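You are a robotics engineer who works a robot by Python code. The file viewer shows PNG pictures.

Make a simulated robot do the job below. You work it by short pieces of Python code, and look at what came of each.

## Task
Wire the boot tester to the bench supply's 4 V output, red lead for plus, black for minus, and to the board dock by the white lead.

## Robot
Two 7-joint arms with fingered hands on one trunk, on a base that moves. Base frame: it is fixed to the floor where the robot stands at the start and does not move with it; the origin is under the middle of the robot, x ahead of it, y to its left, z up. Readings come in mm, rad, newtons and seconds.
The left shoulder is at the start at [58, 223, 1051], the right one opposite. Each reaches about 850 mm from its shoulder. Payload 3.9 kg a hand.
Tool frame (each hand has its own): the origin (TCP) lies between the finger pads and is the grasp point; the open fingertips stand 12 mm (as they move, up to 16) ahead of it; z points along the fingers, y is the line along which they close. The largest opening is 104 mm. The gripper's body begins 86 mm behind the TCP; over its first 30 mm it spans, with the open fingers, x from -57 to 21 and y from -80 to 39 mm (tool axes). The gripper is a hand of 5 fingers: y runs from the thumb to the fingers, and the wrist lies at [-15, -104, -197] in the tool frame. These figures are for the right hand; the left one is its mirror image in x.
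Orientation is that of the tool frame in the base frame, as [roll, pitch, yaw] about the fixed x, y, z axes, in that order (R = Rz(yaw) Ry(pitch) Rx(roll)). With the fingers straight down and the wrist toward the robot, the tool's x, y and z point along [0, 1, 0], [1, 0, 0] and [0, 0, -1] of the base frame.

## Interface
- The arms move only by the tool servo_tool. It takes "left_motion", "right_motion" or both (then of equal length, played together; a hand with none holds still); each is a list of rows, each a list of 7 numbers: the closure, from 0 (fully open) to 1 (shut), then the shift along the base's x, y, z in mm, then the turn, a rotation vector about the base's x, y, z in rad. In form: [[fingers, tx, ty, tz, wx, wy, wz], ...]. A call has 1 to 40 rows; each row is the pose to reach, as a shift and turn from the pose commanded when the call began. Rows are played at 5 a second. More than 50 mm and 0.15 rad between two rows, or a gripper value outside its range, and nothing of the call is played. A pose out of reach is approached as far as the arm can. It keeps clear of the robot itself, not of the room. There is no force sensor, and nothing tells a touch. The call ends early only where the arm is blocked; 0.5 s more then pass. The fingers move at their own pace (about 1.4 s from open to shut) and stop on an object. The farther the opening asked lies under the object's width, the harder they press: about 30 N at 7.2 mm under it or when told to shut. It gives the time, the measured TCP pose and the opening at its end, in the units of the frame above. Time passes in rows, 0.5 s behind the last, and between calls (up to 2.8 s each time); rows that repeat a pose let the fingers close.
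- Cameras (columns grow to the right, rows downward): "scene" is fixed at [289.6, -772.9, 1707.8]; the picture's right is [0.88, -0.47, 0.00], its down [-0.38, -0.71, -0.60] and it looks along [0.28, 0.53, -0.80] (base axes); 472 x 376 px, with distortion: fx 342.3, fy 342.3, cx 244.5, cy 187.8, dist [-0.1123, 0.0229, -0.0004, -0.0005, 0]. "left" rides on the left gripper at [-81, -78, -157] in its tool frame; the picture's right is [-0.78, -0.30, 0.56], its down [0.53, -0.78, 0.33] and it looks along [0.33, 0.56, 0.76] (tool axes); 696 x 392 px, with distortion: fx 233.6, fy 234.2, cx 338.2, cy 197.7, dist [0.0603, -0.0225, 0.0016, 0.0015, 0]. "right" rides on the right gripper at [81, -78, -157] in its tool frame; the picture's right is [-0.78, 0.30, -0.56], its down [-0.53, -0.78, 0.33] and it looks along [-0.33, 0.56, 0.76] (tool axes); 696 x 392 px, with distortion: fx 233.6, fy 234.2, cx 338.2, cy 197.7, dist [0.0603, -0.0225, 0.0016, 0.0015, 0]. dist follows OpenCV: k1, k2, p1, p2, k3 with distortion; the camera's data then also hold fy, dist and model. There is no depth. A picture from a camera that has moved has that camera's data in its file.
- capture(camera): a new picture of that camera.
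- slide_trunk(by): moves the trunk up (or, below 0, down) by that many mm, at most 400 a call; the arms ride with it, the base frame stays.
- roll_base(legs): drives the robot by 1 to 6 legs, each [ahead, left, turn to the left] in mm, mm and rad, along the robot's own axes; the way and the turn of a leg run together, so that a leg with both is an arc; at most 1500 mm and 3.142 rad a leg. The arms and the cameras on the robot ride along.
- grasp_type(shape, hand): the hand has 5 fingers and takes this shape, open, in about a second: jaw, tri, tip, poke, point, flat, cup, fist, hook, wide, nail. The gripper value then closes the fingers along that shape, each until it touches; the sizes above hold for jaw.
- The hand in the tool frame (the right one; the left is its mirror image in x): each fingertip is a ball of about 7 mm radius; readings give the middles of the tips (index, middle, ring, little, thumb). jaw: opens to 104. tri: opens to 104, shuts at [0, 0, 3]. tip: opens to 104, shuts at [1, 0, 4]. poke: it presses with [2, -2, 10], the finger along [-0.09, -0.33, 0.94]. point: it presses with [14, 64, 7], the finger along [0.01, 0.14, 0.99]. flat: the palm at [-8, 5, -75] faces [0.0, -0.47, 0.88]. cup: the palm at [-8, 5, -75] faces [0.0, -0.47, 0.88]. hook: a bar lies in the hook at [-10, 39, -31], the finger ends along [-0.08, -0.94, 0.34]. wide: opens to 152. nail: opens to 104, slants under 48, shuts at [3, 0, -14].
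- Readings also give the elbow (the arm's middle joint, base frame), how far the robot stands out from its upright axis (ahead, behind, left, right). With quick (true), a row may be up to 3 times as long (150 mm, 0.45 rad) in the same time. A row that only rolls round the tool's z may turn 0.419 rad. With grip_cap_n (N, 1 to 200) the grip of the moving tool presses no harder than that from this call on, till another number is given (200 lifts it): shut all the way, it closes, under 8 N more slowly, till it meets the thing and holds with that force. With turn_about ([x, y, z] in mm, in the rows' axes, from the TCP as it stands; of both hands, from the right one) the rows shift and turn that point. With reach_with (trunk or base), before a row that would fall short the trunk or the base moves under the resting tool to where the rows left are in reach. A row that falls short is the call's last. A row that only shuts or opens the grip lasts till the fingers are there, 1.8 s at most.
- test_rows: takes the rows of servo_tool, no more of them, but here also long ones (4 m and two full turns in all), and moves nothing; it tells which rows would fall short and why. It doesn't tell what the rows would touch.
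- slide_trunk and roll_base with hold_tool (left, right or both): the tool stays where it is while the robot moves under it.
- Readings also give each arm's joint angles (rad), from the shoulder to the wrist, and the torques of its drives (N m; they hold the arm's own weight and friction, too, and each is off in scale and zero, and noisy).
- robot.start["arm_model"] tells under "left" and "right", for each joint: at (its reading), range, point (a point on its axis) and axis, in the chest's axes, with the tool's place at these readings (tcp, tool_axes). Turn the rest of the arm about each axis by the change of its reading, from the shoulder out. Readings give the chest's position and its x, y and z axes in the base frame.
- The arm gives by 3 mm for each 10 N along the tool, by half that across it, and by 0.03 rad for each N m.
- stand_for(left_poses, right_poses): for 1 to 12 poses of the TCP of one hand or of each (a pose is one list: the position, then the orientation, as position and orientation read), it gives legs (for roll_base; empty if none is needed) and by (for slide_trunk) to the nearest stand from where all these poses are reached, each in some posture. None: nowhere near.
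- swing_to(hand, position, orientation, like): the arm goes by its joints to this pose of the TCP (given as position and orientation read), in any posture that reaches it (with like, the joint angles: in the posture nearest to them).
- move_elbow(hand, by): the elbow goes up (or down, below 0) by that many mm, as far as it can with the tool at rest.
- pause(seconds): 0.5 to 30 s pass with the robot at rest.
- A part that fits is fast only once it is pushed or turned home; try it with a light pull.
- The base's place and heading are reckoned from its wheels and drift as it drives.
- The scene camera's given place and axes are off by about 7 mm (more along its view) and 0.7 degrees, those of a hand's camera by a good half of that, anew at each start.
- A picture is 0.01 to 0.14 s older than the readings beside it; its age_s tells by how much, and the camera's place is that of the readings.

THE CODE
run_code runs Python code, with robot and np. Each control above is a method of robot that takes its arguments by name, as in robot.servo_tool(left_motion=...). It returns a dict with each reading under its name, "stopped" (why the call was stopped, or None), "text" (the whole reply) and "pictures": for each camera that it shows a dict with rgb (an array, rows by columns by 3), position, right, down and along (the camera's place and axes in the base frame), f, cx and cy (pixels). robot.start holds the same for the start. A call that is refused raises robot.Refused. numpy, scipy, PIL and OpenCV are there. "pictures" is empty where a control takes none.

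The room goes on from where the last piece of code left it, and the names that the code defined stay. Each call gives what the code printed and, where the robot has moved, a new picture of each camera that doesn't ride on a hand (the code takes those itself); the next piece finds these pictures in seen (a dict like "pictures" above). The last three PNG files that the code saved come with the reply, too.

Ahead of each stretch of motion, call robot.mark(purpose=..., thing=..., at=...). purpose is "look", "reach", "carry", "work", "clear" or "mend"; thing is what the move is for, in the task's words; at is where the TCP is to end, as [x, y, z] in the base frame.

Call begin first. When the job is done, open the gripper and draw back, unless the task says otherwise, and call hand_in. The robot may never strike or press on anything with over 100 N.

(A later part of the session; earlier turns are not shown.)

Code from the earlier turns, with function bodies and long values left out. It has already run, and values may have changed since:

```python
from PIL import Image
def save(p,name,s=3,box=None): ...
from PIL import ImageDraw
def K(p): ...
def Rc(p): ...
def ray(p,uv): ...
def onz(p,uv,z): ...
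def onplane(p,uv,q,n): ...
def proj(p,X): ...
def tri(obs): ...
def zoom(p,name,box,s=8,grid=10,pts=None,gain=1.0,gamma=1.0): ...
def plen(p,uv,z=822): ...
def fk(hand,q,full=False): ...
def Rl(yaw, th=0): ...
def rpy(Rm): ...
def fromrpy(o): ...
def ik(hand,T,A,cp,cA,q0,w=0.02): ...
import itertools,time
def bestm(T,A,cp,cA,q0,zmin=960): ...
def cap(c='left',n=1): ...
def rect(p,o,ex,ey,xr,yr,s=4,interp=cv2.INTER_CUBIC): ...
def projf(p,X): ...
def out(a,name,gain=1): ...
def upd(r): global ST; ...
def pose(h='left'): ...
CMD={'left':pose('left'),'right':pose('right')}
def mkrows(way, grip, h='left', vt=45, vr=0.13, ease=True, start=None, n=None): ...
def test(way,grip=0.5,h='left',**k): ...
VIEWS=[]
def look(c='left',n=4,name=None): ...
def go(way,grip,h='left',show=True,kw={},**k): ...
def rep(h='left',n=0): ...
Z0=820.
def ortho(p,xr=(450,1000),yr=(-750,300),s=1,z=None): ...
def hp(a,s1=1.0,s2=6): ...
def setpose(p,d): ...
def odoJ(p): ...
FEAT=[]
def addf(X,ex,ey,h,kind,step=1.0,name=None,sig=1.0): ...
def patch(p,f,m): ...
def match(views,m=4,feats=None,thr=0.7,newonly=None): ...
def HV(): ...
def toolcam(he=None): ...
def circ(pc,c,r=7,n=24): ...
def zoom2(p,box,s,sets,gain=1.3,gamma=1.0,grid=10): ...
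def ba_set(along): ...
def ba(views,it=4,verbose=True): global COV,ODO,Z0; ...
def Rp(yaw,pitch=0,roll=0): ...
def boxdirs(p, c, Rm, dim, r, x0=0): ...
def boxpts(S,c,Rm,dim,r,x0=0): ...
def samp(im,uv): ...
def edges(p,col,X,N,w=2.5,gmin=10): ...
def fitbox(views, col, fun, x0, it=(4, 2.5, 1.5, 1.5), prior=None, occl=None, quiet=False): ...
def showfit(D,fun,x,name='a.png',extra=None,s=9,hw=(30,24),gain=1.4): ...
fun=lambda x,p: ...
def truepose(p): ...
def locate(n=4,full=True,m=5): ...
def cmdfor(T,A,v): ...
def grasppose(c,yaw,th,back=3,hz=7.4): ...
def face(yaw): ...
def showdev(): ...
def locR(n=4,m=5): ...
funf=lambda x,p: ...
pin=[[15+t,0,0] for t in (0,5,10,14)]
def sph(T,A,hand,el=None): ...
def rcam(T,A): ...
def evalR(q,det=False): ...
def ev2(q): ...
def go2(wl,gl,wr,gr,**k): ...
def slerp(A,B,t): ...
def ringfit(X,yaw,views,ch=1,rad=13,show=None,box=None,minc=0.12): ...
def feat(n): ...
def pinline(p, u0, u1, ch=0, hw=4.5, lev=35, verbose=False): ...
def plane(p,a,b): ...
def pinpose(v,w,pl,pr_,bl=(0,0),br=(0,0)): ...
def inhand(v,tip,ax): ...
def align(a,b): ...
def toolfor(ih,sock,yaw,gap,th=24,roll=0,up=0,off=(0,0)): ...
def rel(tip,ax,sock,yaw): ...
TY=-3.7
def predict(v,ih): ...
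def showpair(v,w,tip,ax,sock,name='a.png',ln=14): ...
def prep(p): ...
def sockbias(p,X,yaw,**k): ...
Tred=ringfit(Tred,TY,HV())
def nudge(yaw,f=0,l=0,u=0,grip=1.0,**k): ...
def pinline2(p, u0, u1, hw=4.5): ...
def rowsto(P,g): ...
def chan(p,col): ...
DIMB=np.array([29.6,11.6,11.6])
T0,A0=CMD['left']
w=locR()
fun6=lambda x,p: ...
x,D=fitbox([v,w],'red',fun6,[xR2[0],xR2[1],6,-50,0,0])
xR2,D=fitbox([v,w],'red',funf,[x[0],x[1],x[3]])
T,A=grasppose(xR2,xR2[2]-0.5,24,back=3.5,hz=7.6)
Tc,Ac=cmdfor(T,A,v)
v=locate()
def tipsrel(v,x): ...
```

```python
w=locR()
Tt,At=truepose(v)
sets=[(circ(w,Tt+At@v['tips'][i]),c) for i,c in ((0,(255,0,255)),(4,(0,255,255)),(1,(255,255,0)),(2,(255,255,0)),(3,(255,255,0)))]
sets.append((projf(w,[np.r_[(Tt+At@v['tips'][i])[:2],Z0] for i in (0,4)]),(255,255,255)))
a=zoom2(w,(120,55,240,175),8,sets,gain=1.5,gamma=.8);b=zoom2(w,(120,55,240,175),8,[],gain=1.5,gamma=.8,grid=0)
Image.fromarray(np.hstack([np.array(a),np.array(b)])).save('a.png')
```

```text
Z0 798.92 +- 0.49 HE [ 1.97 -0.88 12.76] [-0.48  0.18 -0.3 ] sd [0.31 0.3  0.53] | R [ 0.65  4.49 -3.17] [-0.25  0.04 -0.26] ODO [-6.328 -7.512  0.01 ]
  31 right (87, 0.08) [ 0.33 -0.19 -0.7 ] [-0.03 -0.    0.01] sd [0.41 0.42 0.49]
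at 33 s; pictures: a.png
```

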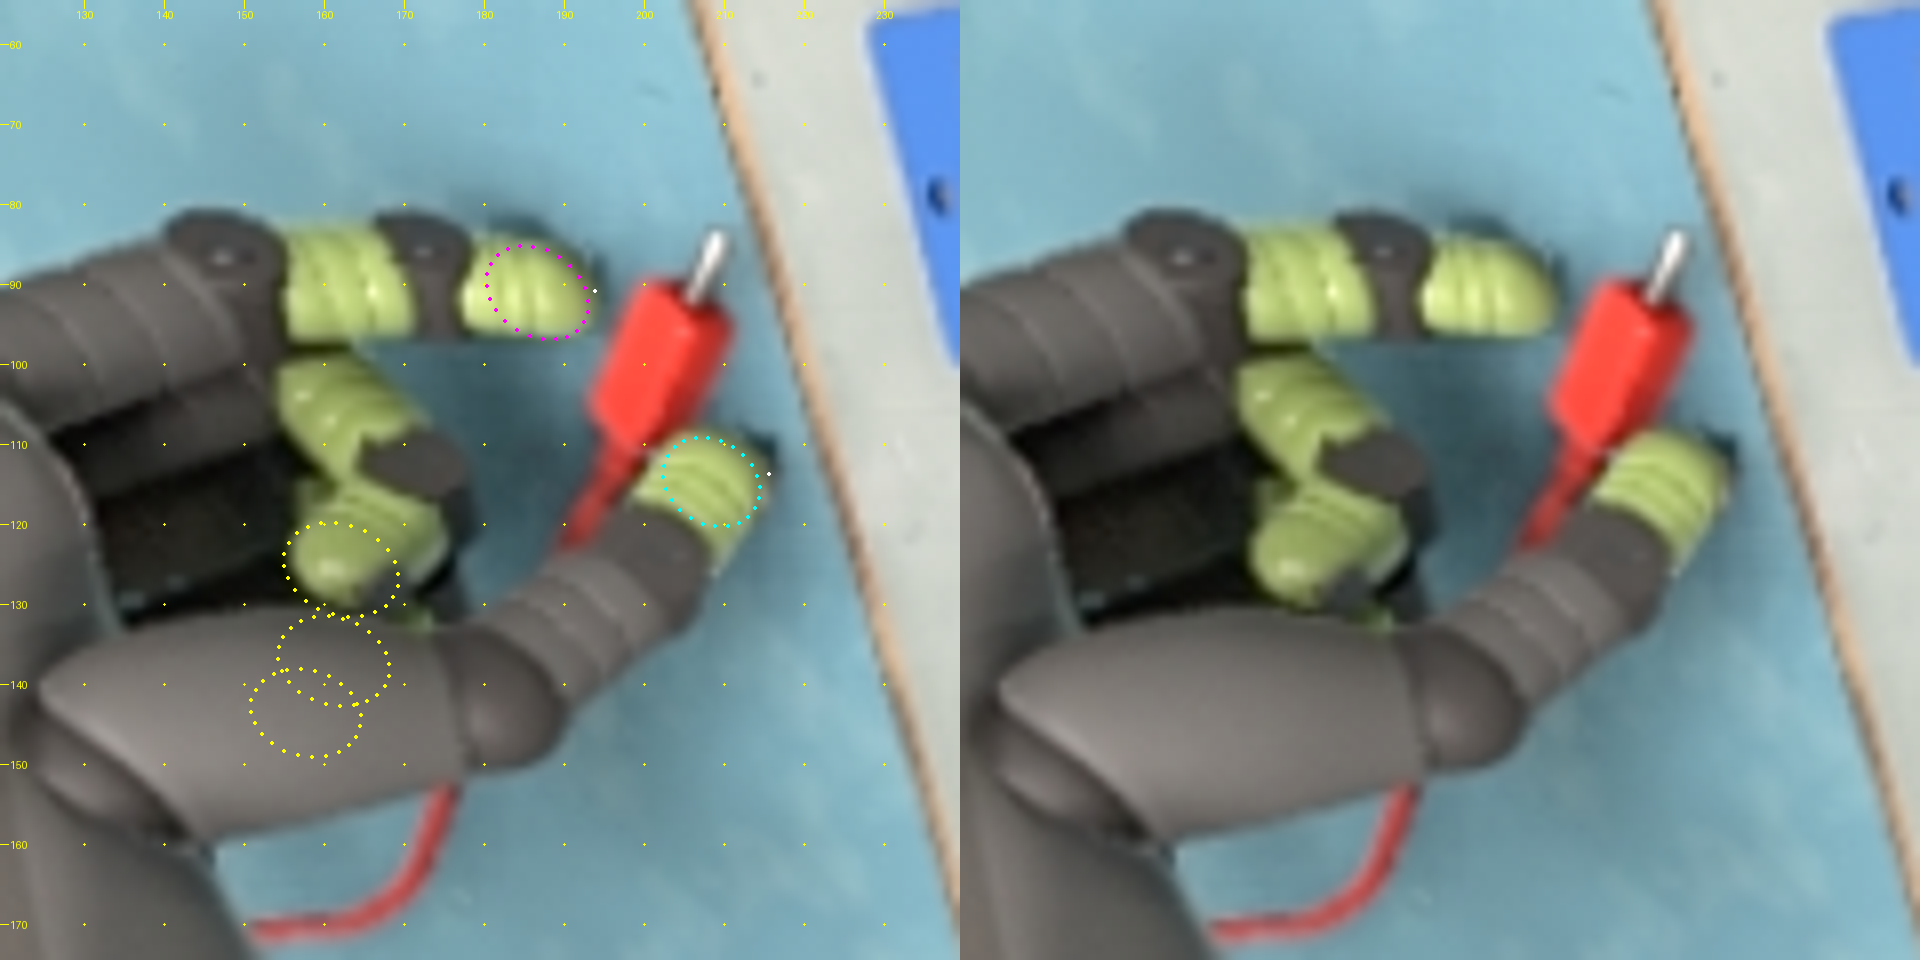

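```python
T0,A0=CMD['left']
rowsto([T0+[0,0,1.5],T0+[0,0,1.5],T0+[0,0,1.3],T0+[0,0,1]],[0.84,0.92,1,1])
v=locate();tipsrel(v,xR2);vg=v
robot.mark(purpose='carry',thing='red lead',at=[680,125,848])
go([(CMD['left'][0]+[-4,6,32],A0)],1.0,vt=11)
v=locate();w=locR()
a=zoom2(vg,(305,215,385,280),8,[]);b=zoom2(v,(305,215,385,280),8,[])
Image.fromarray(np.hstack([np.array(a),np.array(b)])).save('a.png')
zoom2(w,(130,50,230,140),9,[],gain=1.4).save('b.png')
```

```text
4 rows t 34.0 pos [ 717.4 -309.3  810.3] err [-0.3 -2.3  1.4] rot err deg [0.18 0.17 0.34] open 14.4 
  q [1.895, 0.538, -1.965, 1.812, 0.834, -0.97, 2.065] elbow [382.7, -84.0, 1084.3] 
  tips [[-0.7, 8.9, 2.5], [8.7, -4.2, -58.0], [24.1, -7.3, -63.7], [36.4, -7.3, -70.3], [-0.1, -12.3, 2.0]] 
  tau [16.29, -3.31, 4.83, 0.73, -0.49, 0.42, -0.17]
Z0 798.95 +- 0.48 HE [ 1.94 -0.82 12.6 ] [-0.48  0.18 -0.3 ] sd [0.29 0.29 0.5 ] | R [ 0.71  4.51 -3.24] [-0.25  0.04 -0.26] ODO [-6.243 -7.627  0.01 ]
  32 left (83, 0.2) [-0.54  0.35  0.92] [ 0.04  0.04 -0.01] sd [0.29 0.3  0.48]
true-cmd [-0.49 -1.79  3.17] [0.08 0.07 0.24] true [ 717.21 -308.82  812.09]
tips rel plug (ahead,left,height) [array([-4.2, 10.2, 11.1]), array([ -5. , -11. ,  11.4])]
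3 rows t 35.0 pos [ 712.7 -300.7  842.9] err [-1.   0.3  2. ] rot err deg [0.18 0.17 0.34] open 13.6 
  q [1.953, 0.567, -1.951, 1.836, 0.909, -0.983, 2.016] elbow [370.7, -81.4, 1108.8] 
  tips [[-0.7, 8.9, 2.5], [8.9, -2.3, -58.6], [25.3, -4.2, -65.6], [36.9, -4.4, -71.1], [-1.1, -12.0, 1.7]] 
  tau [17.42, -2.71, 5.78, -0.01, -0.75, 0.45, -0.11]
Z0 799.11 +- 0.47 HE [ 1.89 -0.8  12.36] [-0.48  0.19 -0.3 ] sd [0.28 0.29 0.49] | R [ 0.82  4.6  -3.37] [-0.25  0.04 -0.26] ODO [-6.079 -7.71   0.01 ]
  33 left (90, 0.15) [-0.64  0.45  0.69] [-0.04 -0.04  0.01] sd [0.28 0.3  0.46]
true-cmd [-0.31 -1.5   2.49] [0.06 0.09 0.29] true [ 713.38 -302.53  843.41]
Z0 799.16 +- 0.47 HE [ 1.88 -0.83 12.33] [-0.48  0.19 -0.3 ] sd [0.28 0.29 0.49] | R [ 0.84  4.52 -3.35] [-0.26  0.04 -0.26] ODO [-6.107 -7.728  0.01 ]
  34 right (94, 0.09) [ 0.45 -0.22 -0.8 ] [-0.03  0.01  0.  ] sd [0.39 0.39 0.46]
at 35 s; pictures: scene, a.png, b.png
```

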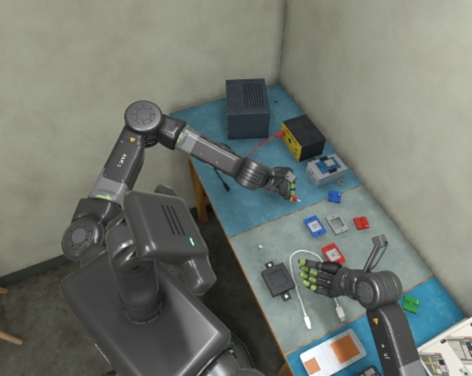

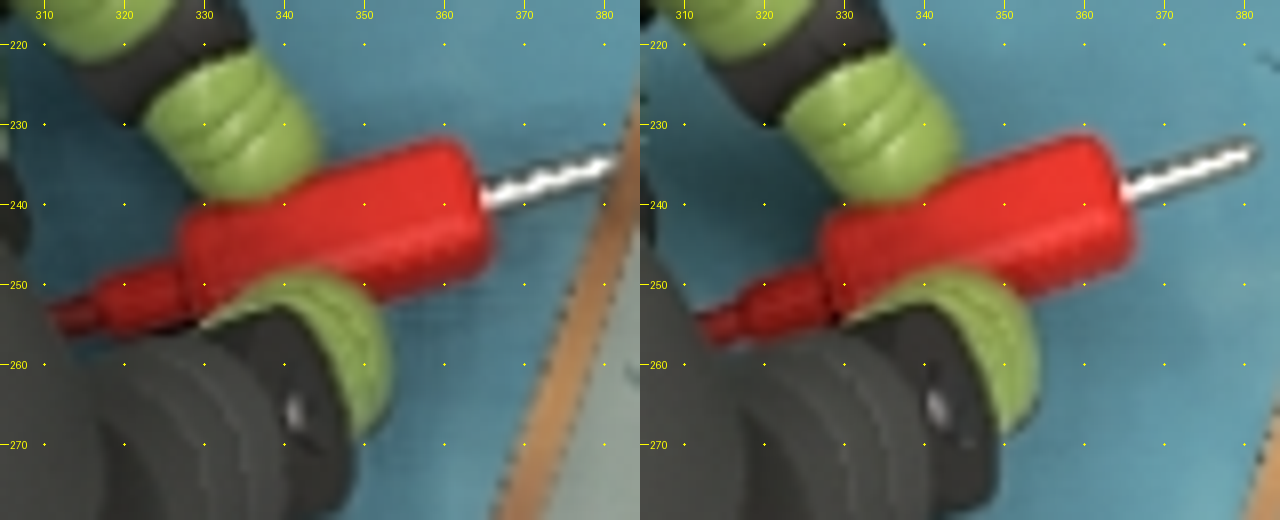

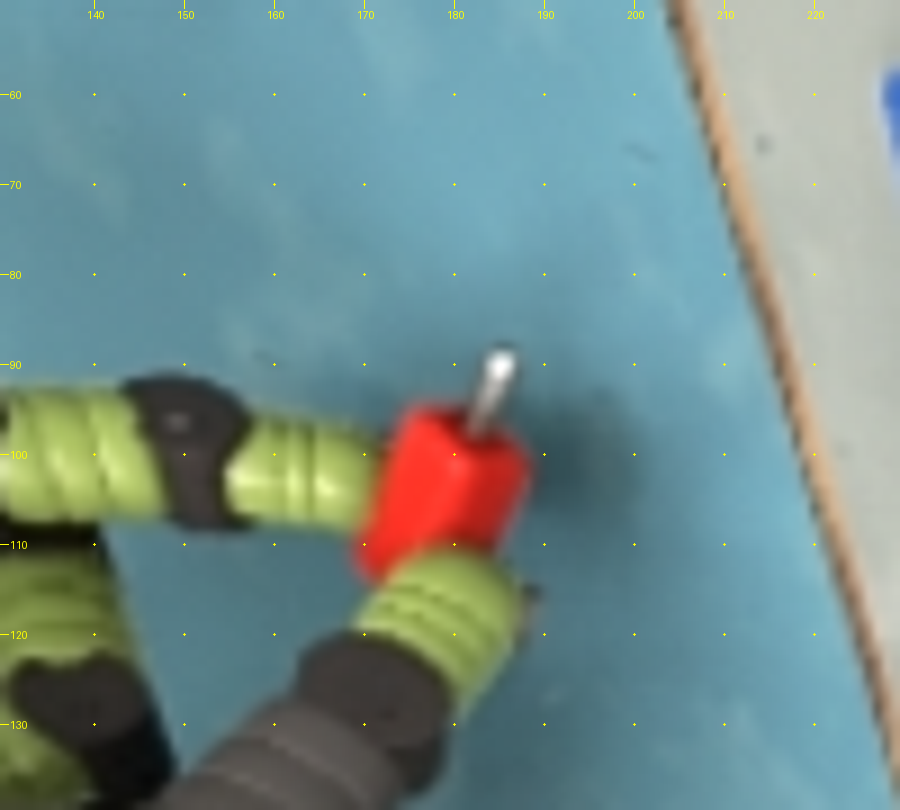

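```python
for i in (10,15,17,19,21,23,25,29,31,9,16,18,20,22,24,32): VIEWS[i]['skip']=True
t0=time.time();match(HV(),m=3);ba(HV());print(time.time()-t0)
def showres(p,name):
    im=Image.fromarray(np.clip(p['rgb']*1.2,0,255).astype(np.uint8)).resize((1392,784));d=ImageDraw.Draw(im)
    for f in FEAT:
        if p['id'] in f['obs']:
            u=f['obs'][p['id']][0];e=projf(p,f['X'])[0]-u;u=u*2;d.ellipse([u[0]-2,u[1]-2,u[0]+2,u[1]+2],fill=(255,255,0));d.line([*u,*(u+e*40)],fill=(255,0,0),width=2)
    im.save(name)
showres(v,'a.png');showres(w,'b.png')
print(np.percentile([f['X'][2]-Z0 for f in FEAT if f['kind']=='grey' and len(f['obs'])>3],[10,50,90]))
```

```text
Z0 799.61 +- 0.61 HE [ 1.91 -0.85 12.23] [-0.45  0.2  -0.29] sd [0.34 0.35 0.63] | R [ 0.97  4.73 -3.55] [-0.29  0.03 -0.27] ODO [-5.723 -7.744  0.01 ]
  0 left (140, 0.1) [-0.49 -0.09 -0.19] [-0.04  0.02 -0.04] sd [0.4  0.45 0.72]
  1 right (84, 0.11) [ 0.14 -1.13 -0.09] [-0.04  0.07 -0.  ] sd [0.65 0.56 0.67]
  3 left (92, 0.12) [ 0.26 -0.45 -0.67] [-0.04  0.04  0.06] sd [0.38 0.44 0.69]
  4 left (139, 0.1) [-0.26  0.86  0.37] [0.01 0.04 0.04] sd [0.36 0.34 0.62]
  5 left (147, 0.1) [-0.02 -0.18 -0.55] [-0.11  0.01  0.  ] sd [0.54 0.55 0.66]
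  6 right (119, 0.09) [ 0.01  0.16 -0.01] [-0.07 -0.01  0.01] sd [0.6  0.53 0.73]
  7 left (125, 0.1) [ 0.26 -0.14 -0.64] [ 0.04  0.08 -0.06] sd [0.35 0.32 0.61]
  8 left (114, 0.09) [-0.68  0.25 -0.02] [ 0.04  0.04 -0.01] sd [0.35 0.32 0.61]
  11 left (128, 0.1) [ 0.   -0.12 -0.84] [ 0.02  0.01 -0.04] sd [0.35 0.32 0.61]
  12 left (57, 0.09) [ 0.48 -0.52  0.28] [-0.02  0.02 -0.  ] sd [0.4  0.39 0.63]
  13 right (114, 0.09) [-0.65  0.71  0.17] [-0.05  0.   -0.03] sd [0.45 0.49 0.6 ]
  14 left (26, 0.08) [ 0.01 -0.16  0.33] [ 0.   -0.02  0.03] sd [0.39 0.43 0.59]
  26 left (31, 0.11) [ 0.2   0.31 -0.04] [-0.06 -0.01  0.  ] sd [0.4  0.44 0.58]
  27 right (106, 0.08) [ 0.52 -0.42  0.92] [ 0.08 -0.03 -0.01] sd [0.46 0.49 0.6 ]
  28 left (102, 0.12) [ 0.06 -0.3   0.64] [-0.02  0.02  0.02] sd [0.33 0.36 0.6 ]
  30 left (90, 0.15) [0.13 0.7  0.29] [0.01 0.   0.01] sd [0.33 0.36 0.6 ]
  33 left (102, 0.16) [-0.64  0.44  0.83] [-0.05 -0.03  0.01] sd [0.33 0.36 0.6 ]
  34 right (96, 0.09) [ 0.66  0.08 -0.79] [-0.04 -0.   -0.02] sd [0.46 0.49 0.6 ]
20.803991556167603
[-0.158 -0.007  0.093]
at 35 s; pictures: a.png, b.png
```

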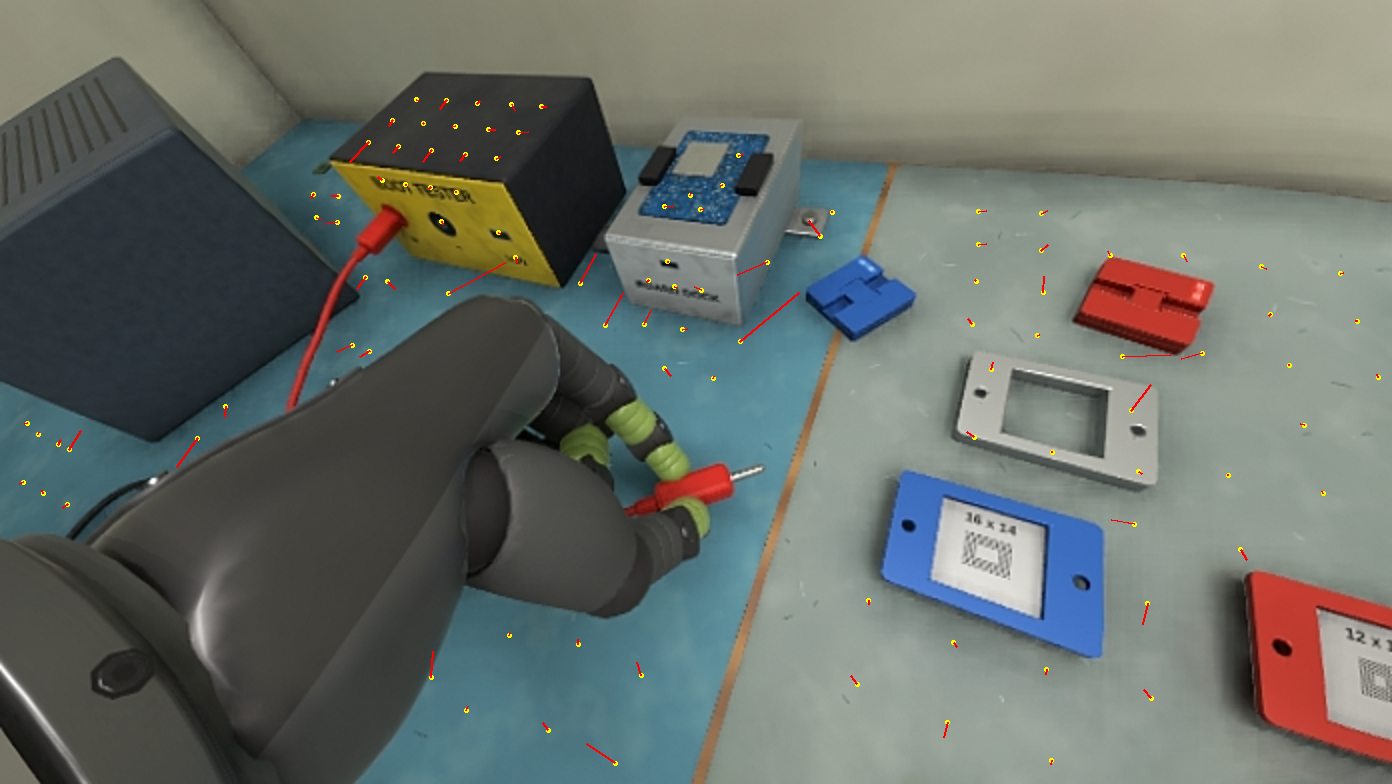

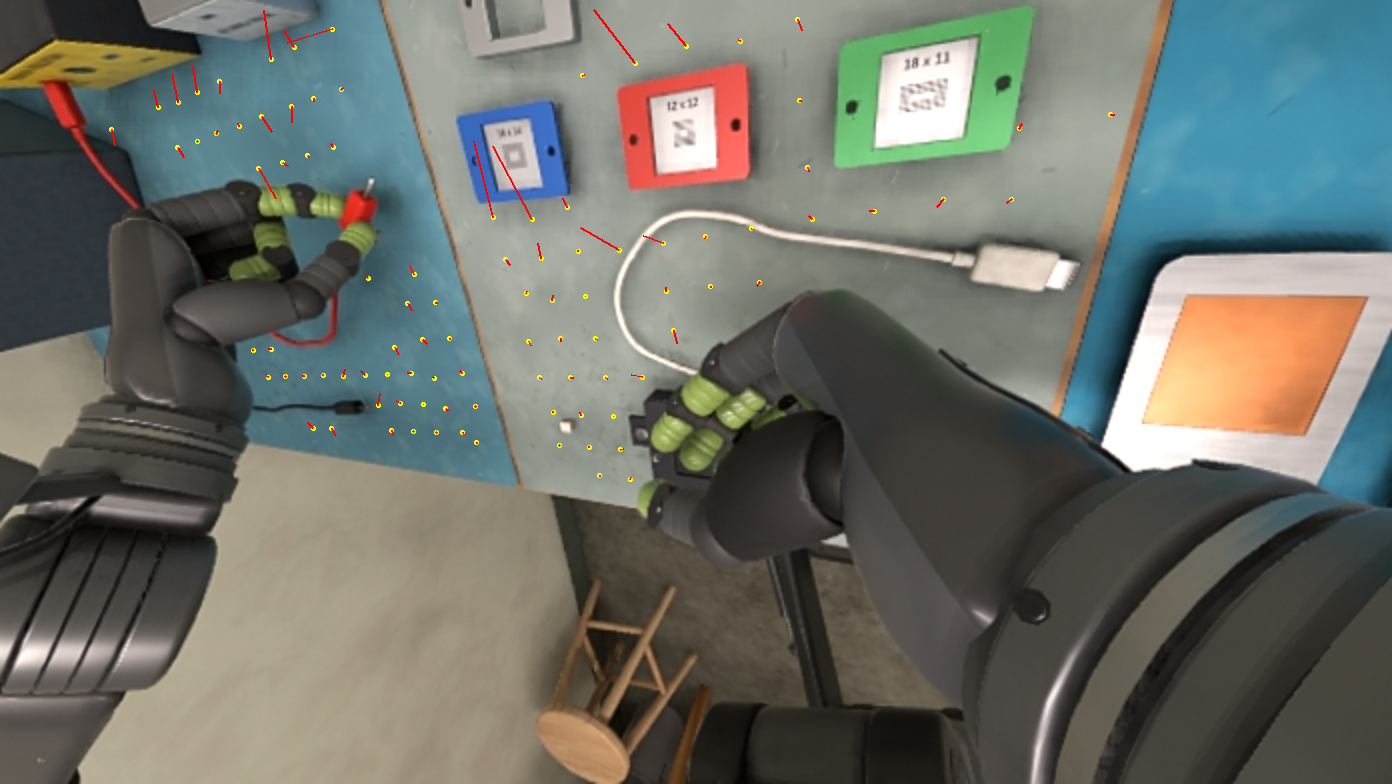

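```python
def pinline(p,u0,u1,hw=4.5,thr=0.12):
    # pin = what departs from the background's colour (brighter, darker or other hue)
    u0=np.array(u0,float);u1=np.array(u1,float);a=np.asarray(p['rgb'],np.float32)
    hue=np.log((a[...,0]+10)/(a[...,2]+10))
    for _ in range(2):
        Ln=np.linalg.norm(u1-u0);d=(u1-u0)/Ln;n=np.array([-d[1],d[0]]);s=np.arange(-hw,hw+.01,.1);C=[]
        for t in np.arange(0.25*Ln,0.88*Ln,0.5):
            pr=samp(hue,u0+t*d+s[:,None]*n);bg=np.interp(s,[-hw+.4,hw-.4],[pr[:8].mean(),pr[-8:].mean()]);x=pr-bg;al=np.clip((x/x.max()-.35)/.3,0,1)
            if x.max()>thr: C.append((t,(al*s).sum()/al.sum(),al.sum()*.1))
        C=np.array(C);k=np.polyfit(C[:,0],C[:,1],1);u0,u1=u0+k[1]*n,u1+np.polyval(k,Ln)*n
    d=(u1-u0)/np.linalg.norm(u1-u0);t=np.arange(-3,3.01,.1);pr=samp(hue,u1+t[:,None]*d)
    gr=-(pr[10:]-pr[:-10]);end=u1+t[5:-5][gr.argmax()]*d
    return dict(pts=np.array([u0+d*c[0]+n*(c[1]-np.polyval(k,c[0])) for c in C]),end=end,d=d,w=C[:,2].mean())
LT=28.8
def fitplug(views,col,x0,pins,name='a.png',bias=None,occl=None):
    f=lambda x,p:(x[:3],Rp(*x[3:6]),x[6:9],2.0)
    def prior(x):
        r=[(x[6:9]-DIMB)/0.5*0.25,[(x[5]-x0[5])/10*.25]];ax=Rp(*x[3:6])[:,0]
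        for p,pl in zip(views,pins):
            if pl is None: continue
            a,b=projf(p,[x[:3]+15*ax,x[:3]+LT*ax]);d=(b-a)/np.linalg.norm(b-a);n=np.array([-d[1],d[0]])
            r+=[(pl['pts']-a)@n*0.9,[(pl['end']-b)@d*0.7]]
        return np.concatenate(r)
    x,D=fitbox(views,col,f,np.r_[x0,DIMB],prior=prior,occl=occl,it=(3,2,1.5,1.5))
    showfit(D,f,x,name,[[15,0,0],[22,0,0],[LT,0,0]],s=11,hw=(36,26));ax=Rp(*x[3:6])[:,0];print(x.round(2),'pin res',np.abs(prior(x)[4:]).mean().round(2))
    return x[:3]+LT*ax,ax,x
pl=pinline(v,(364.5,238.6),(381.5,233.3));pr_=pinline(w,(182.3,97.8),(185.6,88.8),hw=4);print(pl['end'],pl['w'],pr_['end'],pr_['w'])
t1,a1=pinpose(v,w,pl,pr_);print(t1,a1)
tip,ax,x=fitplug([v,w],'red',np.r_[t1-LT*a1,-55,0,0],[pl,pr_]);print(tip,ax)
IH=inhand(v,tip,ax);print(IH)
SY=-25.5
test([([660,-200,925],Rl(-45,24)),([590,-40,950],Rl(-35,24)),([590,130,900],Rl(-26,26)),([668,125,848],Rl(-26,26))],1.0)
```

```text
[381.537 233.082] 4.409728923587701 [185.918  88.492] 4.191405308674049
[ 732.469 -332.148  837.477] [ 0.567 -0.824  0.004]
n [36, 20] med 0.06 sd [0.19 0.23 0.32 0.53 0.97 4.92 0.5  0.47 0.42]
[ 716.39 -308.4   836.44  -55.79   -1.93  -19.09   29.95   10.25   11.22] pin res 0.04
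[ 732.576 -332.204  837.407] [ 0.562 -0.826  0.034]
(array([-29.673,  -2.598,  19.963]), array([-0.925, -0.053,  0.376]))
20 rows: every row is in reach
left fingertips at the last pose, as now bent (base frame): [[673.0, 131.0, 848.0], [637.0, 137.0, 900.0], [619.0, 143.0, 898.0], [607.0, 148.0, 898.0], [664.0, 112.0, 849.0]]
at 35 s; pictures: scene, a.png
```

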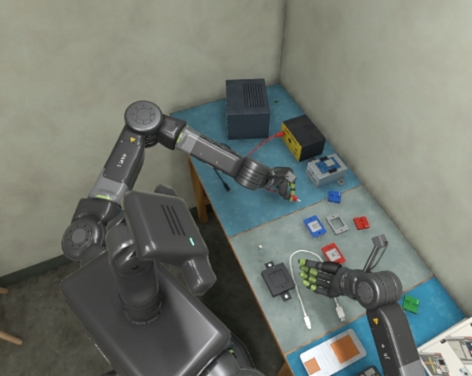

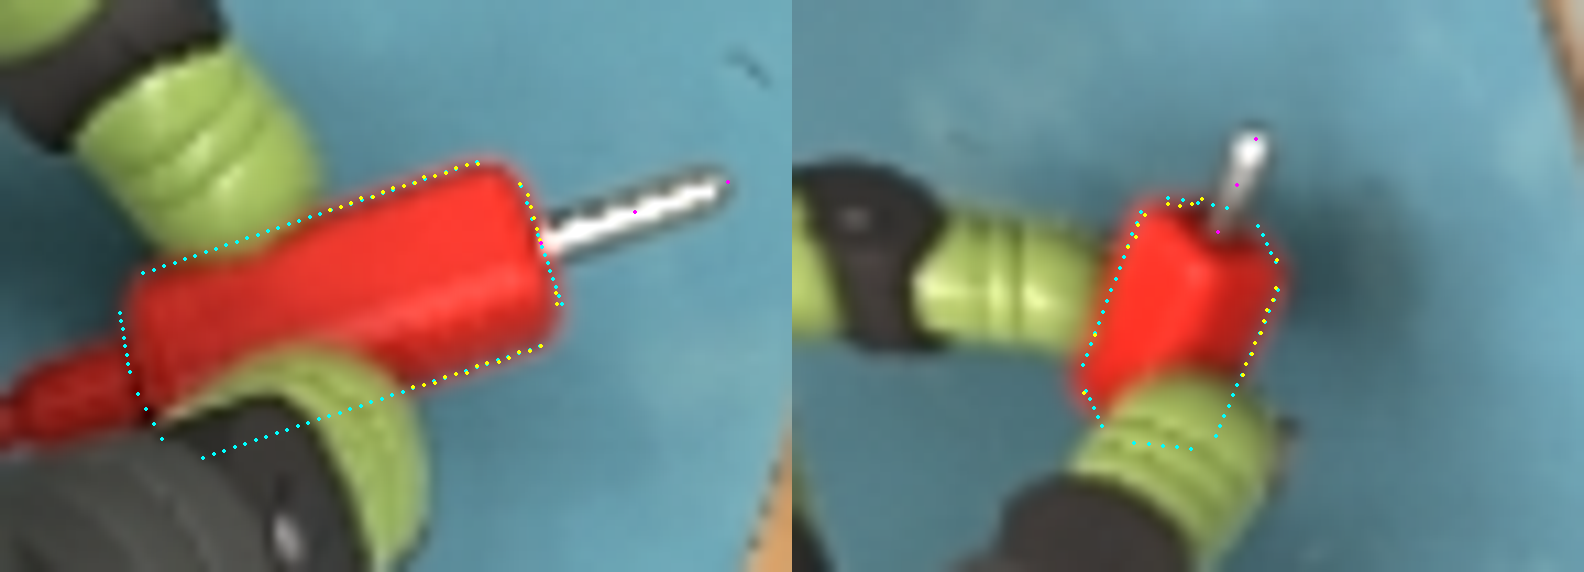

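```python
V5=VIEWS[5]
Sf=tri([(V5,np.array([352.5,226.3])),(VIEWS[12],np.array([141.5,136.5])),(VIEWS[4],np.array([308.7,52.5])),(VIEWS[14],np.array([151,166]))]);print(Sf)
Sb=tri([(VIEWS[12],np.array([339,117.5])),(V5,np.array([355.2,151.3])),(VIEWS[4],np.array([412.5,44]))]);print(Sb)
dS=Sb[0]-Sf[0];SY=np.degrees(np.arctan2(dS[1],dS[0]));print(SY)
print(onz(VIEWS[4],(328.7,119),Z0),onz(VIEWS[4],(409.5,121),Z0),onz(VIEWS[7],(327.7,75),Z0),onz(VIEWS[7],(430,81),Z0))
Sq=[onplane(V5,u,Sf[0],Rp(SY)[:,0]) for u in [(307,240.5),(321,239.5),(344,238.2),(361.7,236.8)]];print(np.round(Sq,1))
go([([665,-200,915],Rl(-47,24)),([603,-55,915],Rl(-35,25)),([590,52,890],Rl(-26,26))],1.0)
v=locate();w=locR();save(v,'l.png',2);save(w,'r.png',2)
```

```text
(array([665.2,  43.3, 921.1]), [[-0.3, -0.5], [0.7, 0.1], [-0.9, 0.0], [0.4, 0.6]])
(array([799.3, -17. , 921.6]), [[-1.2, 1.0], [-0.1, 0.0], [0.7, -0.3]])
-24.2117543109697
[664.415  43.737 799.613] [799.506 -16.932 799.613] [664.379  43.124 799.613] [800.519 -15.836 799.613]
[[736.3 201.3 837.4]
 [719.1 163.1 837.3]
 [694.3 108.  834.6]
 [676.3  67.9 836.5]]
11 rows t 38.3 pos [589.7  52.8 890.7] err [-0.3  0.8  0.7] rot err deg [-0.22 -0.03 -0.02] open 13.6 
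  q [2.077, 1.297, -1.963, 1.724, 1.094, -0.922, 1.546] elbow [153.4, 1.3, 1084.7] 
  tips [[-1.2, 8.8, 1.7], [8.9, -2.3, -58.6], [25.3, -4.2, -65.6], [36.9, -4.4, -71.1], [-0.7, -13.1, 2.5]] 
  tau [11.6, -7.6, 6.07, 0.25, -0.72, 0.87, -0.11]
Z0 799.63 +- 0.58 HE [ 1.96 -0.8  12.18] [-0.44  0.21 -0.27] sd [0.33 0.35 0.62] | R [ 0.99  4.83 -3.6 ] [-0.28  0.02 -0.25] ODO [-5.539 -7.638  0.01 ]
  35 left (52, 0.1) [-0.5  -0.36 -0.41] [-0.02  0.    0.01] sd [0.48 0.48 0.61]
true-cmd [ 0.89 -0.96  0.14] [-0.19 -0.08  0.06] true [590.89  51.04 890.14]
Z0 799.64 +- 0.57 HE [ 1.93 -0.78 12.18] [-0.44  0.21 -0.27] sd [0.33 0.35 0.61] | R [ 0.86  4.81 -3.65] [-0.27  0.04 -0.25] ODO [-5.546 -7.689  0.01 ]
  36 right (126, 0.09) [0.6 0.3 0.4] [-0.09 -0.05  0.03] sd [0.43 0.47 0.59]
at 38 s; pictures: scene, l.png, r.png
```

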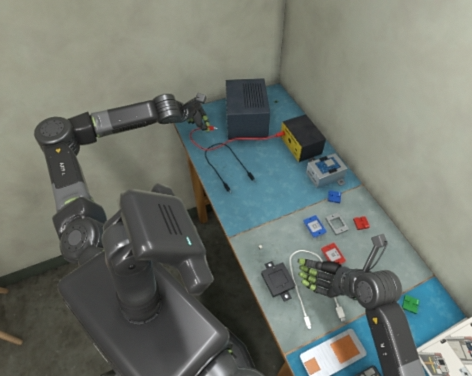

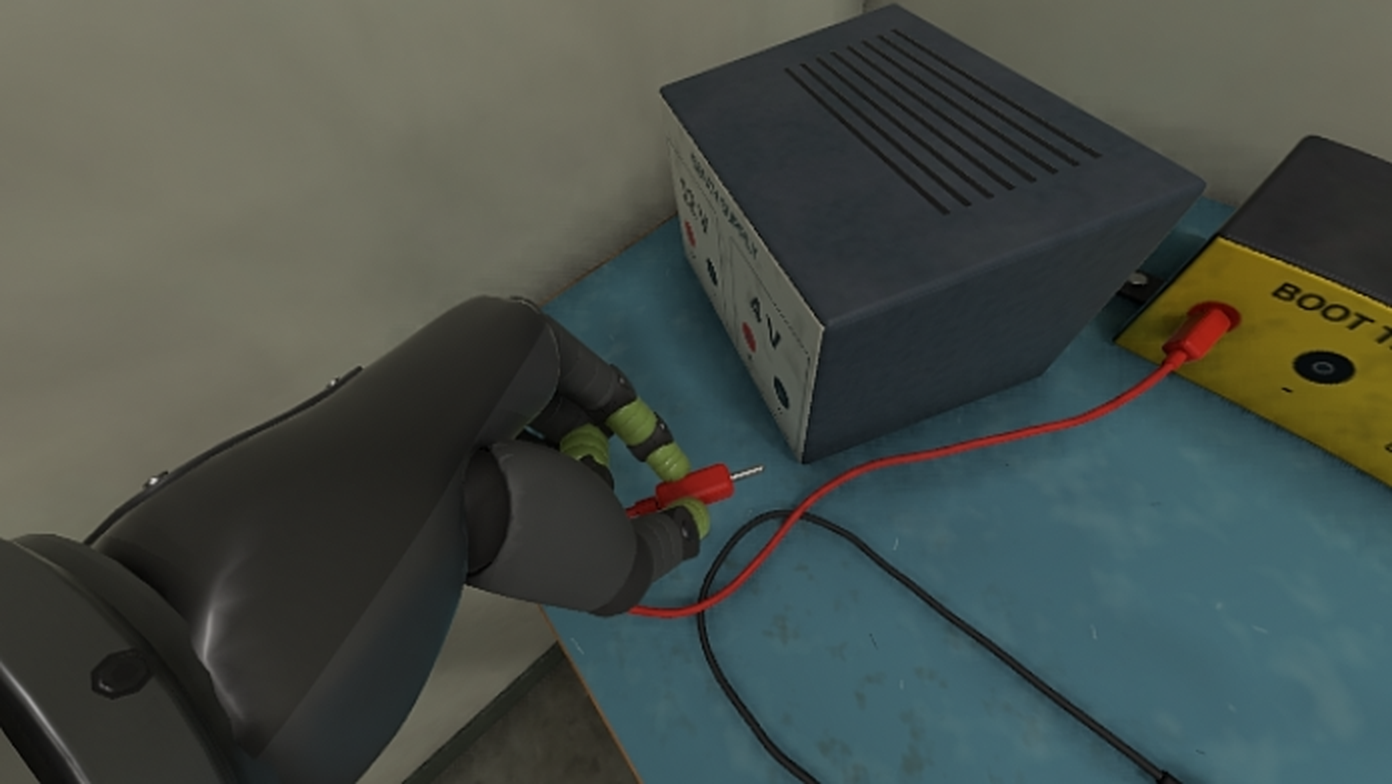

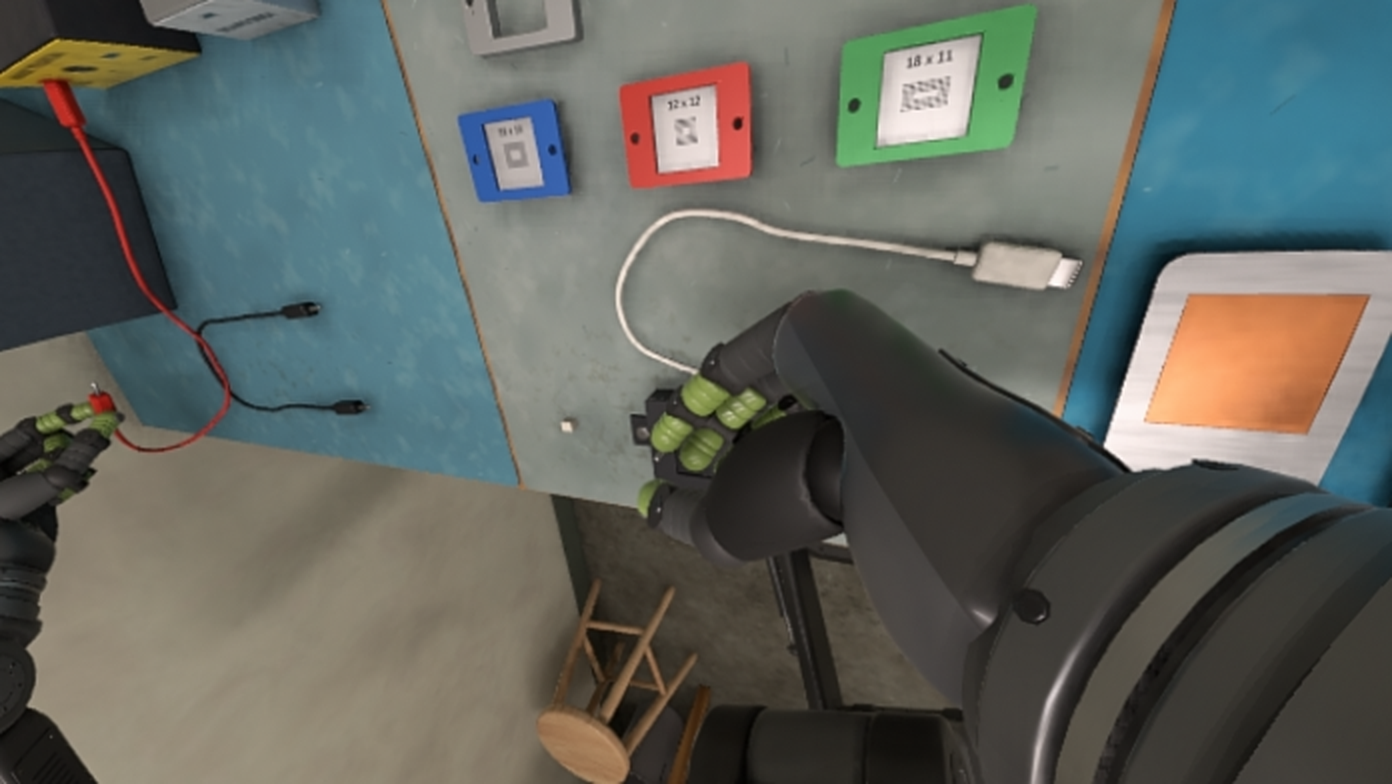

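```python
SY=-24.2;ex,ey=face(SY);S0=np.array([665,43.5,Z0])
a=rect(v,S0-1.0*Rp(SY)[:,0],ex,ey,(-190,5),(-5,128),5);out(a,'a.png',1.7)
Sred=onplane(v,(374.5,168.5),S0,Rp(SY)[:,0]);Sblk=onplane(v,(391,196),S0,Rp(SY)[:,0]);print(Sred,Sblk)
print(tri([(v,np.array([374.5,168.5])),(V5,np.array([344,238.2]))]),tri([(v,np.array([391,196])),(V5,np.array([361.7,236.8]))]))
zoom2(v,(305,215,395,280),8,[(projf(v,[predict(v,IH)[0]]),(0,255,255))]).save('b.png')
Sred[2]=Z0+42
T,A=toolfor(IH,Sred,SY,36);print(T)
Tc,Ac=cmdfor(T,A,v)
T0,A0=CMD['left']
go([([603,102,864],slerp(A0,Ac,.6)),(Tc,Ac)],1.0,vt=30)
v=locate();w=locR();save(v,'l.png',2)
```

```text
[693.185 106.214 837.466] [675.443  66.737 839.343]
(array([693.9, 107.2, 836.1]), [[-0.2, -0.0], [0.1, -0.1]]) (array([673.6,  65.4, 843. ]), [[-0.0, -0.0], [0.0, -0.0]])
[628.645 136.04  848.957]
4 rows t 39.7 pos [627.3 134.5 851.2] err [-0.4 -2.5  2.4] rot err deg [-0.01 -0.01  0.21] open 11.3 
  q [1.995, 1.094, -2.047, 1.302, 1.218, -0.784, 1.421] elbow [217.9, -5.3, 1085.5] 
  tips [[-3.7, 9.2, 3.2], [8.9, -2.3, -58.6], [25.5, -3.3, -65.6], [36.9, -4.4, -71.1], [-0.7, -13.1, 2.5]] 
  tau [15.64, -4.94, 5.22, 0.03, -0.66, 0.81, -0.03]
Z0 799.61 +- 0.56 HE [ 1.94 -0.78 12.13] [-0.44  0.22 -0.26] sd [0.32 0.34 0.61] | R [ 0.93  4.88 -3.67] [-0.27  0.04 -0.24] ODO [-5.499 -7.593  0.01 ]
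  37 left (16, 0.1) [-0.32 -0.27  0.21] [-0.04 -0.   -0.02] sd [0.52 0.52 0.66]
true-cmd [ 0.44 -1.99  1.11] [ 0.07 -0.07  0.16] true [628.17 135.05 849.93]
Z0 799.59 +- 0.55 HE [ 1.93 -0.77 12.11] [-0.44  0.22 -0.26] sd [0.32 0.34 0.6 ] | R [ 0.87  4.89 -3.74] [-0.25  0.05 -0.25] ODO [-5.503 -7.542  0.01 ]
  38 right (129, 0.08) [0.45 0.3  0.39] [-0.08 -0.06  0.03] sd [0.42 0.46 0.58]
at 40 s; pictures: scene, a.png, b.png, l.png
```

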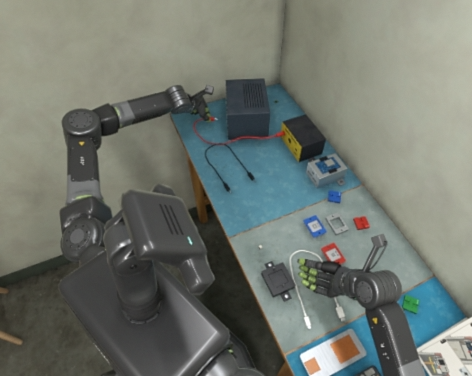

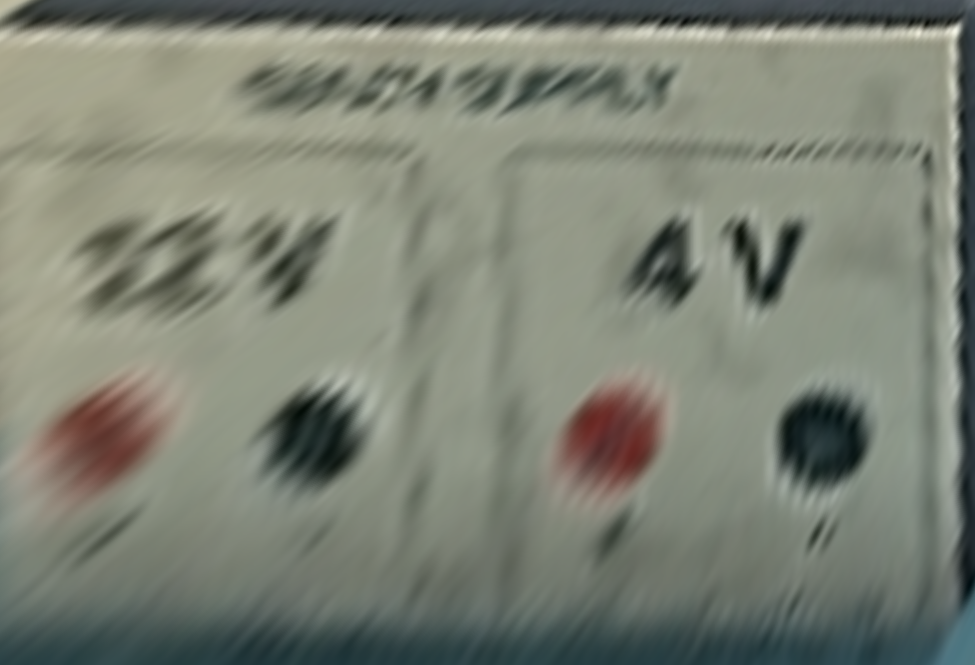

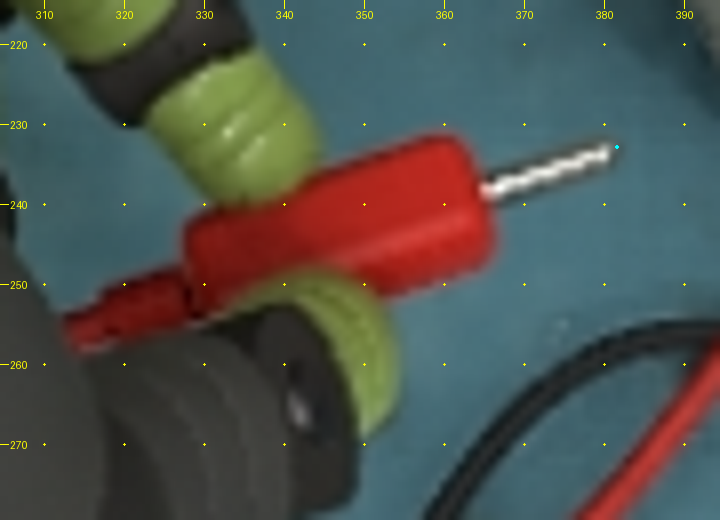

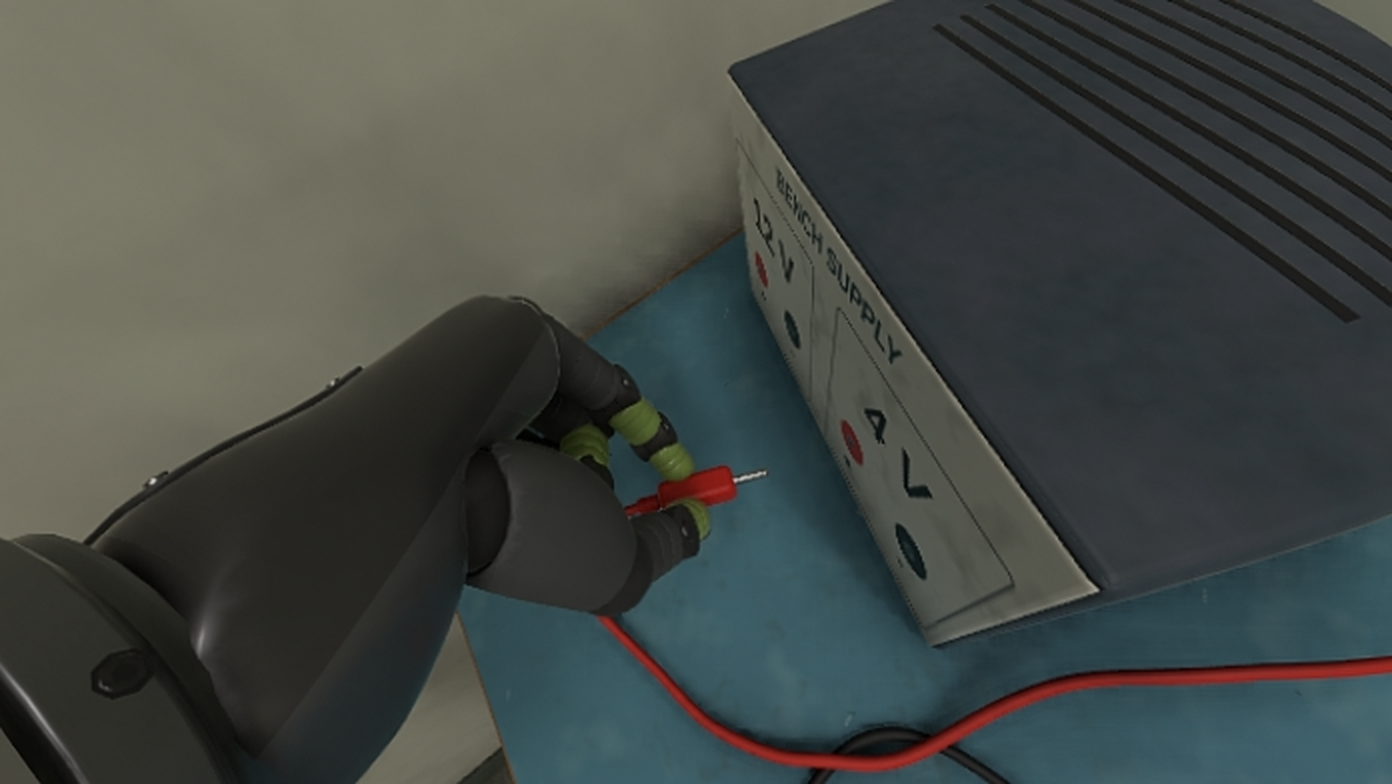

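```python
ex,ey=face(SY);d=Rp(SY)[:,0];l=Rp(SY)[:,1];S0=S0-0.8*d
for s,h,r_,nm in ((-68,41,11,'Sred'),(-26,41,11,'Sblk'),(-57,76,11,'S4'),(-37,76,11,'SV'),(-65,111,8,'St'),(-85,111,8,'St'),(-105,111,8,'St'),(-130,111,8,'St'),(-128,41,11,'S12b'),(-170,41,11,'S12r'),(-135,76,11,'S12V'),(-160,76,11,'S12')):
    addf(S0+s*ex+h*ey,ex,ey,r_,'dev',0.5,nm,0.8)
for a_ in (20,45):
    for b_ in (25,55,85,115,145,175): addf(S0+a_*d+b_*l+[0,0,122],d,l,13,'top',0.75,'Stop',0.9)
for a_ in (75,100,125):
    for b_ in (22,170): addf(S0+a_*d+b_*l+[0,0,122],d,l,10,'dev',0.5,'Svent',0.8)
for a_ in (25,55,85,115):
    for h in (30,60,95): addf(S0+a_*d+[0,0,h],d,[0,0,1],13,'top',0.75,'Sside',0.9)
new=[f for f in FEAT if f['name'] and f['name'][0]=='S']
match(HV(),m=3,feats=new);ba(HV(),verbose=False);match(HV(),m=2.5);ba(HV(),verbose=4)
for f in new:
    if len(f['obs'])>1: print(f['name'],(Rp(SY).T@(f['X']-S0)).round(1),{k:round(float(np.linalg.norm(projf(VIEWS[k],f['X'])[0]-o[0])),2) for k,o in f['obs'].items()})
Sred=ringfit(S0-68*ex+41*ey,SY,[V5,VIEWS[35],VIEWS[37]],show='a.png',rad=14);Sblk=ringfit(S0-26*ex+41*ey,SY,[V5,VIEWS[35],VIEWS[37]],rad=14)
tip,ax=predict(v,IH);showpair(v,w,tip,ax,Sred,'b.png')
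```

```text
Z0 799.46 +- 0.55 HE [ 1.94 -0.76 12.17] [-0.44  0.22 -0.25] sd [0.32 0.34 0.6 ] | R [ 0.82  4.76 -3.67] [-0.26  0.05 -0.25] ODO [-5.545 -7.861  0.01 ]
  35 left (93, 0.07) [-0.19 -0.3  -0.15] [0.01 0.07 0.01] sd [0.43 0.42 0.58]
  36 right (141, 0.08) [0.53 0.21 0.3 ] [-0.08 -0.05  0.03] sd [0.41 0.46 0.58]
  37 left (35, 0.05) [-0.2  -0.38  1.08] [-0.05  0.08 -0.05] sd [0.46 0.43 0.59]
  38 right (138, 0.07) [0.46 0.29 0.42] [-0.09 -0.06  0.03] sd [0.41 0.46 0.58]
S4 [-0.4 56.5 77.7] {37: 0.03, 35: 0.06}
SV [-0.6 36.6 78. ] {37: 0.0, 35: 0.01}
St [ -0.3  64.6 112.2] {37: 0.01, 35: 0.02}
St [ -1.2  82.9 114.1] {37: 0.02, 35: 0.03}
St [ -0.7 103.4 113.1] {37: 0.01, 35: 0.02}
Stop [ 18.8  23.3 124.2] {37: 0.05, 3: 0.11, 4: 0.33, 12: 0.13, 35: 0.07}
Stop [ 18.7  53.9 124.3] {37: 0.02, 4: 0.28, 12: 0.03, 35: 0.06}
Stop [ 18.8  83.4 124.2] {37: 0.02, 12: 0.01, 35: 0.03}
Stop [ 18.7 112.7 124.3] {37: 0.05, 12: 0.07, 35: 0.03}
Stop [ 18.9 142.3 124.1] {37: 0.05, 12: 0.08, 35: 0.04}
Stop [ 19.1 172.5 123.8] {37: 0.06, 12: 0.17, 35: 0.12}
Stop [ 43.2  24.5 124.3] {37: 0.05, 3: 0.09, 4: 0.03, 12: 0.1, 35: 0.08}
Stop [ 43.2  53.9 124.3] {37: 0.01, 3: 0.14, 4: 0.04, 12: 0.03, 35: 0.04}
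Stop [ 43.3  83.3 124.2] {37: 0.01, 4: 0.27, 12: 0.11, 35: 0.05}
Stop [ 43.2 112.7 124.3] {37: 0.05, 4: 0.1, 12: 0.06, 35: 0.12}
Stop [ 43.4 142.3 124.2] {37: 0.09, 12: 0.11, 35: 0.08}
Stop [ 43.3 171.6 124.3] {37: 0.07, 12: 0.02, 35: 0.12}
Svent [ 78.8  18.5 124.3] {35: 0.06, 3: 0.25, 4: 0.15, 5: 0.05, 12: 0.08, 33: 0.0}
Svent [101.9  18.5 124.3] {12: 0.03, 3: 0.1, 4: 0.11, 5: 0.25, 33: 0.05, 35: 0.13}
Svent [126.4  18.5 124.3] {12: 0.12, 3: 0.23, 4: 0.06, 5: 0.15, 14: 0.74, 28: 0.09, 33: 0.09, 35: 0.09}
Sside [26.4 -3.1 31.4] {30: 0.16, 6: 0.03, 7: 0.07, 8: 0.07, 11: 0.03, 13: 0.16, 27: 0.2, 28: 0.18, 33: 0.06}
Sside [26.1 -3.  61.2] {33: 0.02, 4: 0.1, 7: 0.03, 8: 0.03, 11: 0.05, 28: 0.05, 35: 0.03, 36: 0.08, 38: 0.02}
Sside [55.9 -3.  31.1] {30: 0.02, 4: 0.07, 6: 0.06, 7: 0.03, 8: 0.06, 11: 0.1, 27: 0.08, 28: 0.04, 33: 0.18}
Sside [55.7 -2.9 60.9] {30: 0.1, 4: 0.12, 7: 0.03, 8: 0.04, 11: 0.0, 28: 0.04, 33: 0.03, 34: 0.07, 35: 0.05, 36: 0.08, 38: 0.14}
Sside [55.9 -3.  95.9] {28: 0.03, 4: 0.06, 11: 0.03, 33: 0.17, 34: 0.2, 35: 0.08, 36: 0.21, 38: 0.23}
Sside [86.1 -3.  31.7] {8: 0.08, 4: 0.06, 6: 0.06, 7: 0.09, 11: 0.07, 27: 0.13, 28: 0.05, 30: 0.03, 33: 0.07, 35: 0.07}
Sside [85.5 -3.  60.8] {30: 0.08, 4: 0.15, 7: 0.07, 8: 0.09, 11: 0.09, 28: 0.08, 33: 0.03, 34: 0.2, 35: 0.14, 36: 0.12, 38: 0.08}
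Sside [85.6 -3.  95.9] {33: 0.03, 3: 0.2, 4: 0.11, 28: 0.05, 30: 0.07, 35: 0.0}
Sside [115.8  -3.   31.5] {8: 0.05, 3: 0.06, 4: 0.09, 6: 0.1, 7: 0.11, 11: 0.07, 28: 0.11, 30: 0.14, 33: 0.17, 35: 0.06}
Sside [115.3  -3.1  60.9] {30: 0.03, 3: 0.1, 4: 0.1, 7: 0.08, 8: 0.11, 11: 0.1, 28: 0.08, 33: 0.1, 34: 0.07, 35: 0.05, 36: 0.06, 38: 0.07}
Sside [115.4  -3.   95.6] {30: 0.01, 3: 0.04, 4: 0.03, 28: 0.06, 33: 0.05, 35: 0.07}
centre [690.86 104.83 841.95] h 42.49 [(5, [-0.04, 0.19], 9.0), (35, [-0.04, 0.05], 9.2), (37, [0.07, -0.03], 9.2)]
centre [673.77  66.79 841.73] h 42.27 [(5, [0.14, 0.26], 9.1), (35, [-0.02, -0.03], 9.2), (37, [0.03, -0.02], 9.2)]
at 40 s; pictures: a.png, b.png
```

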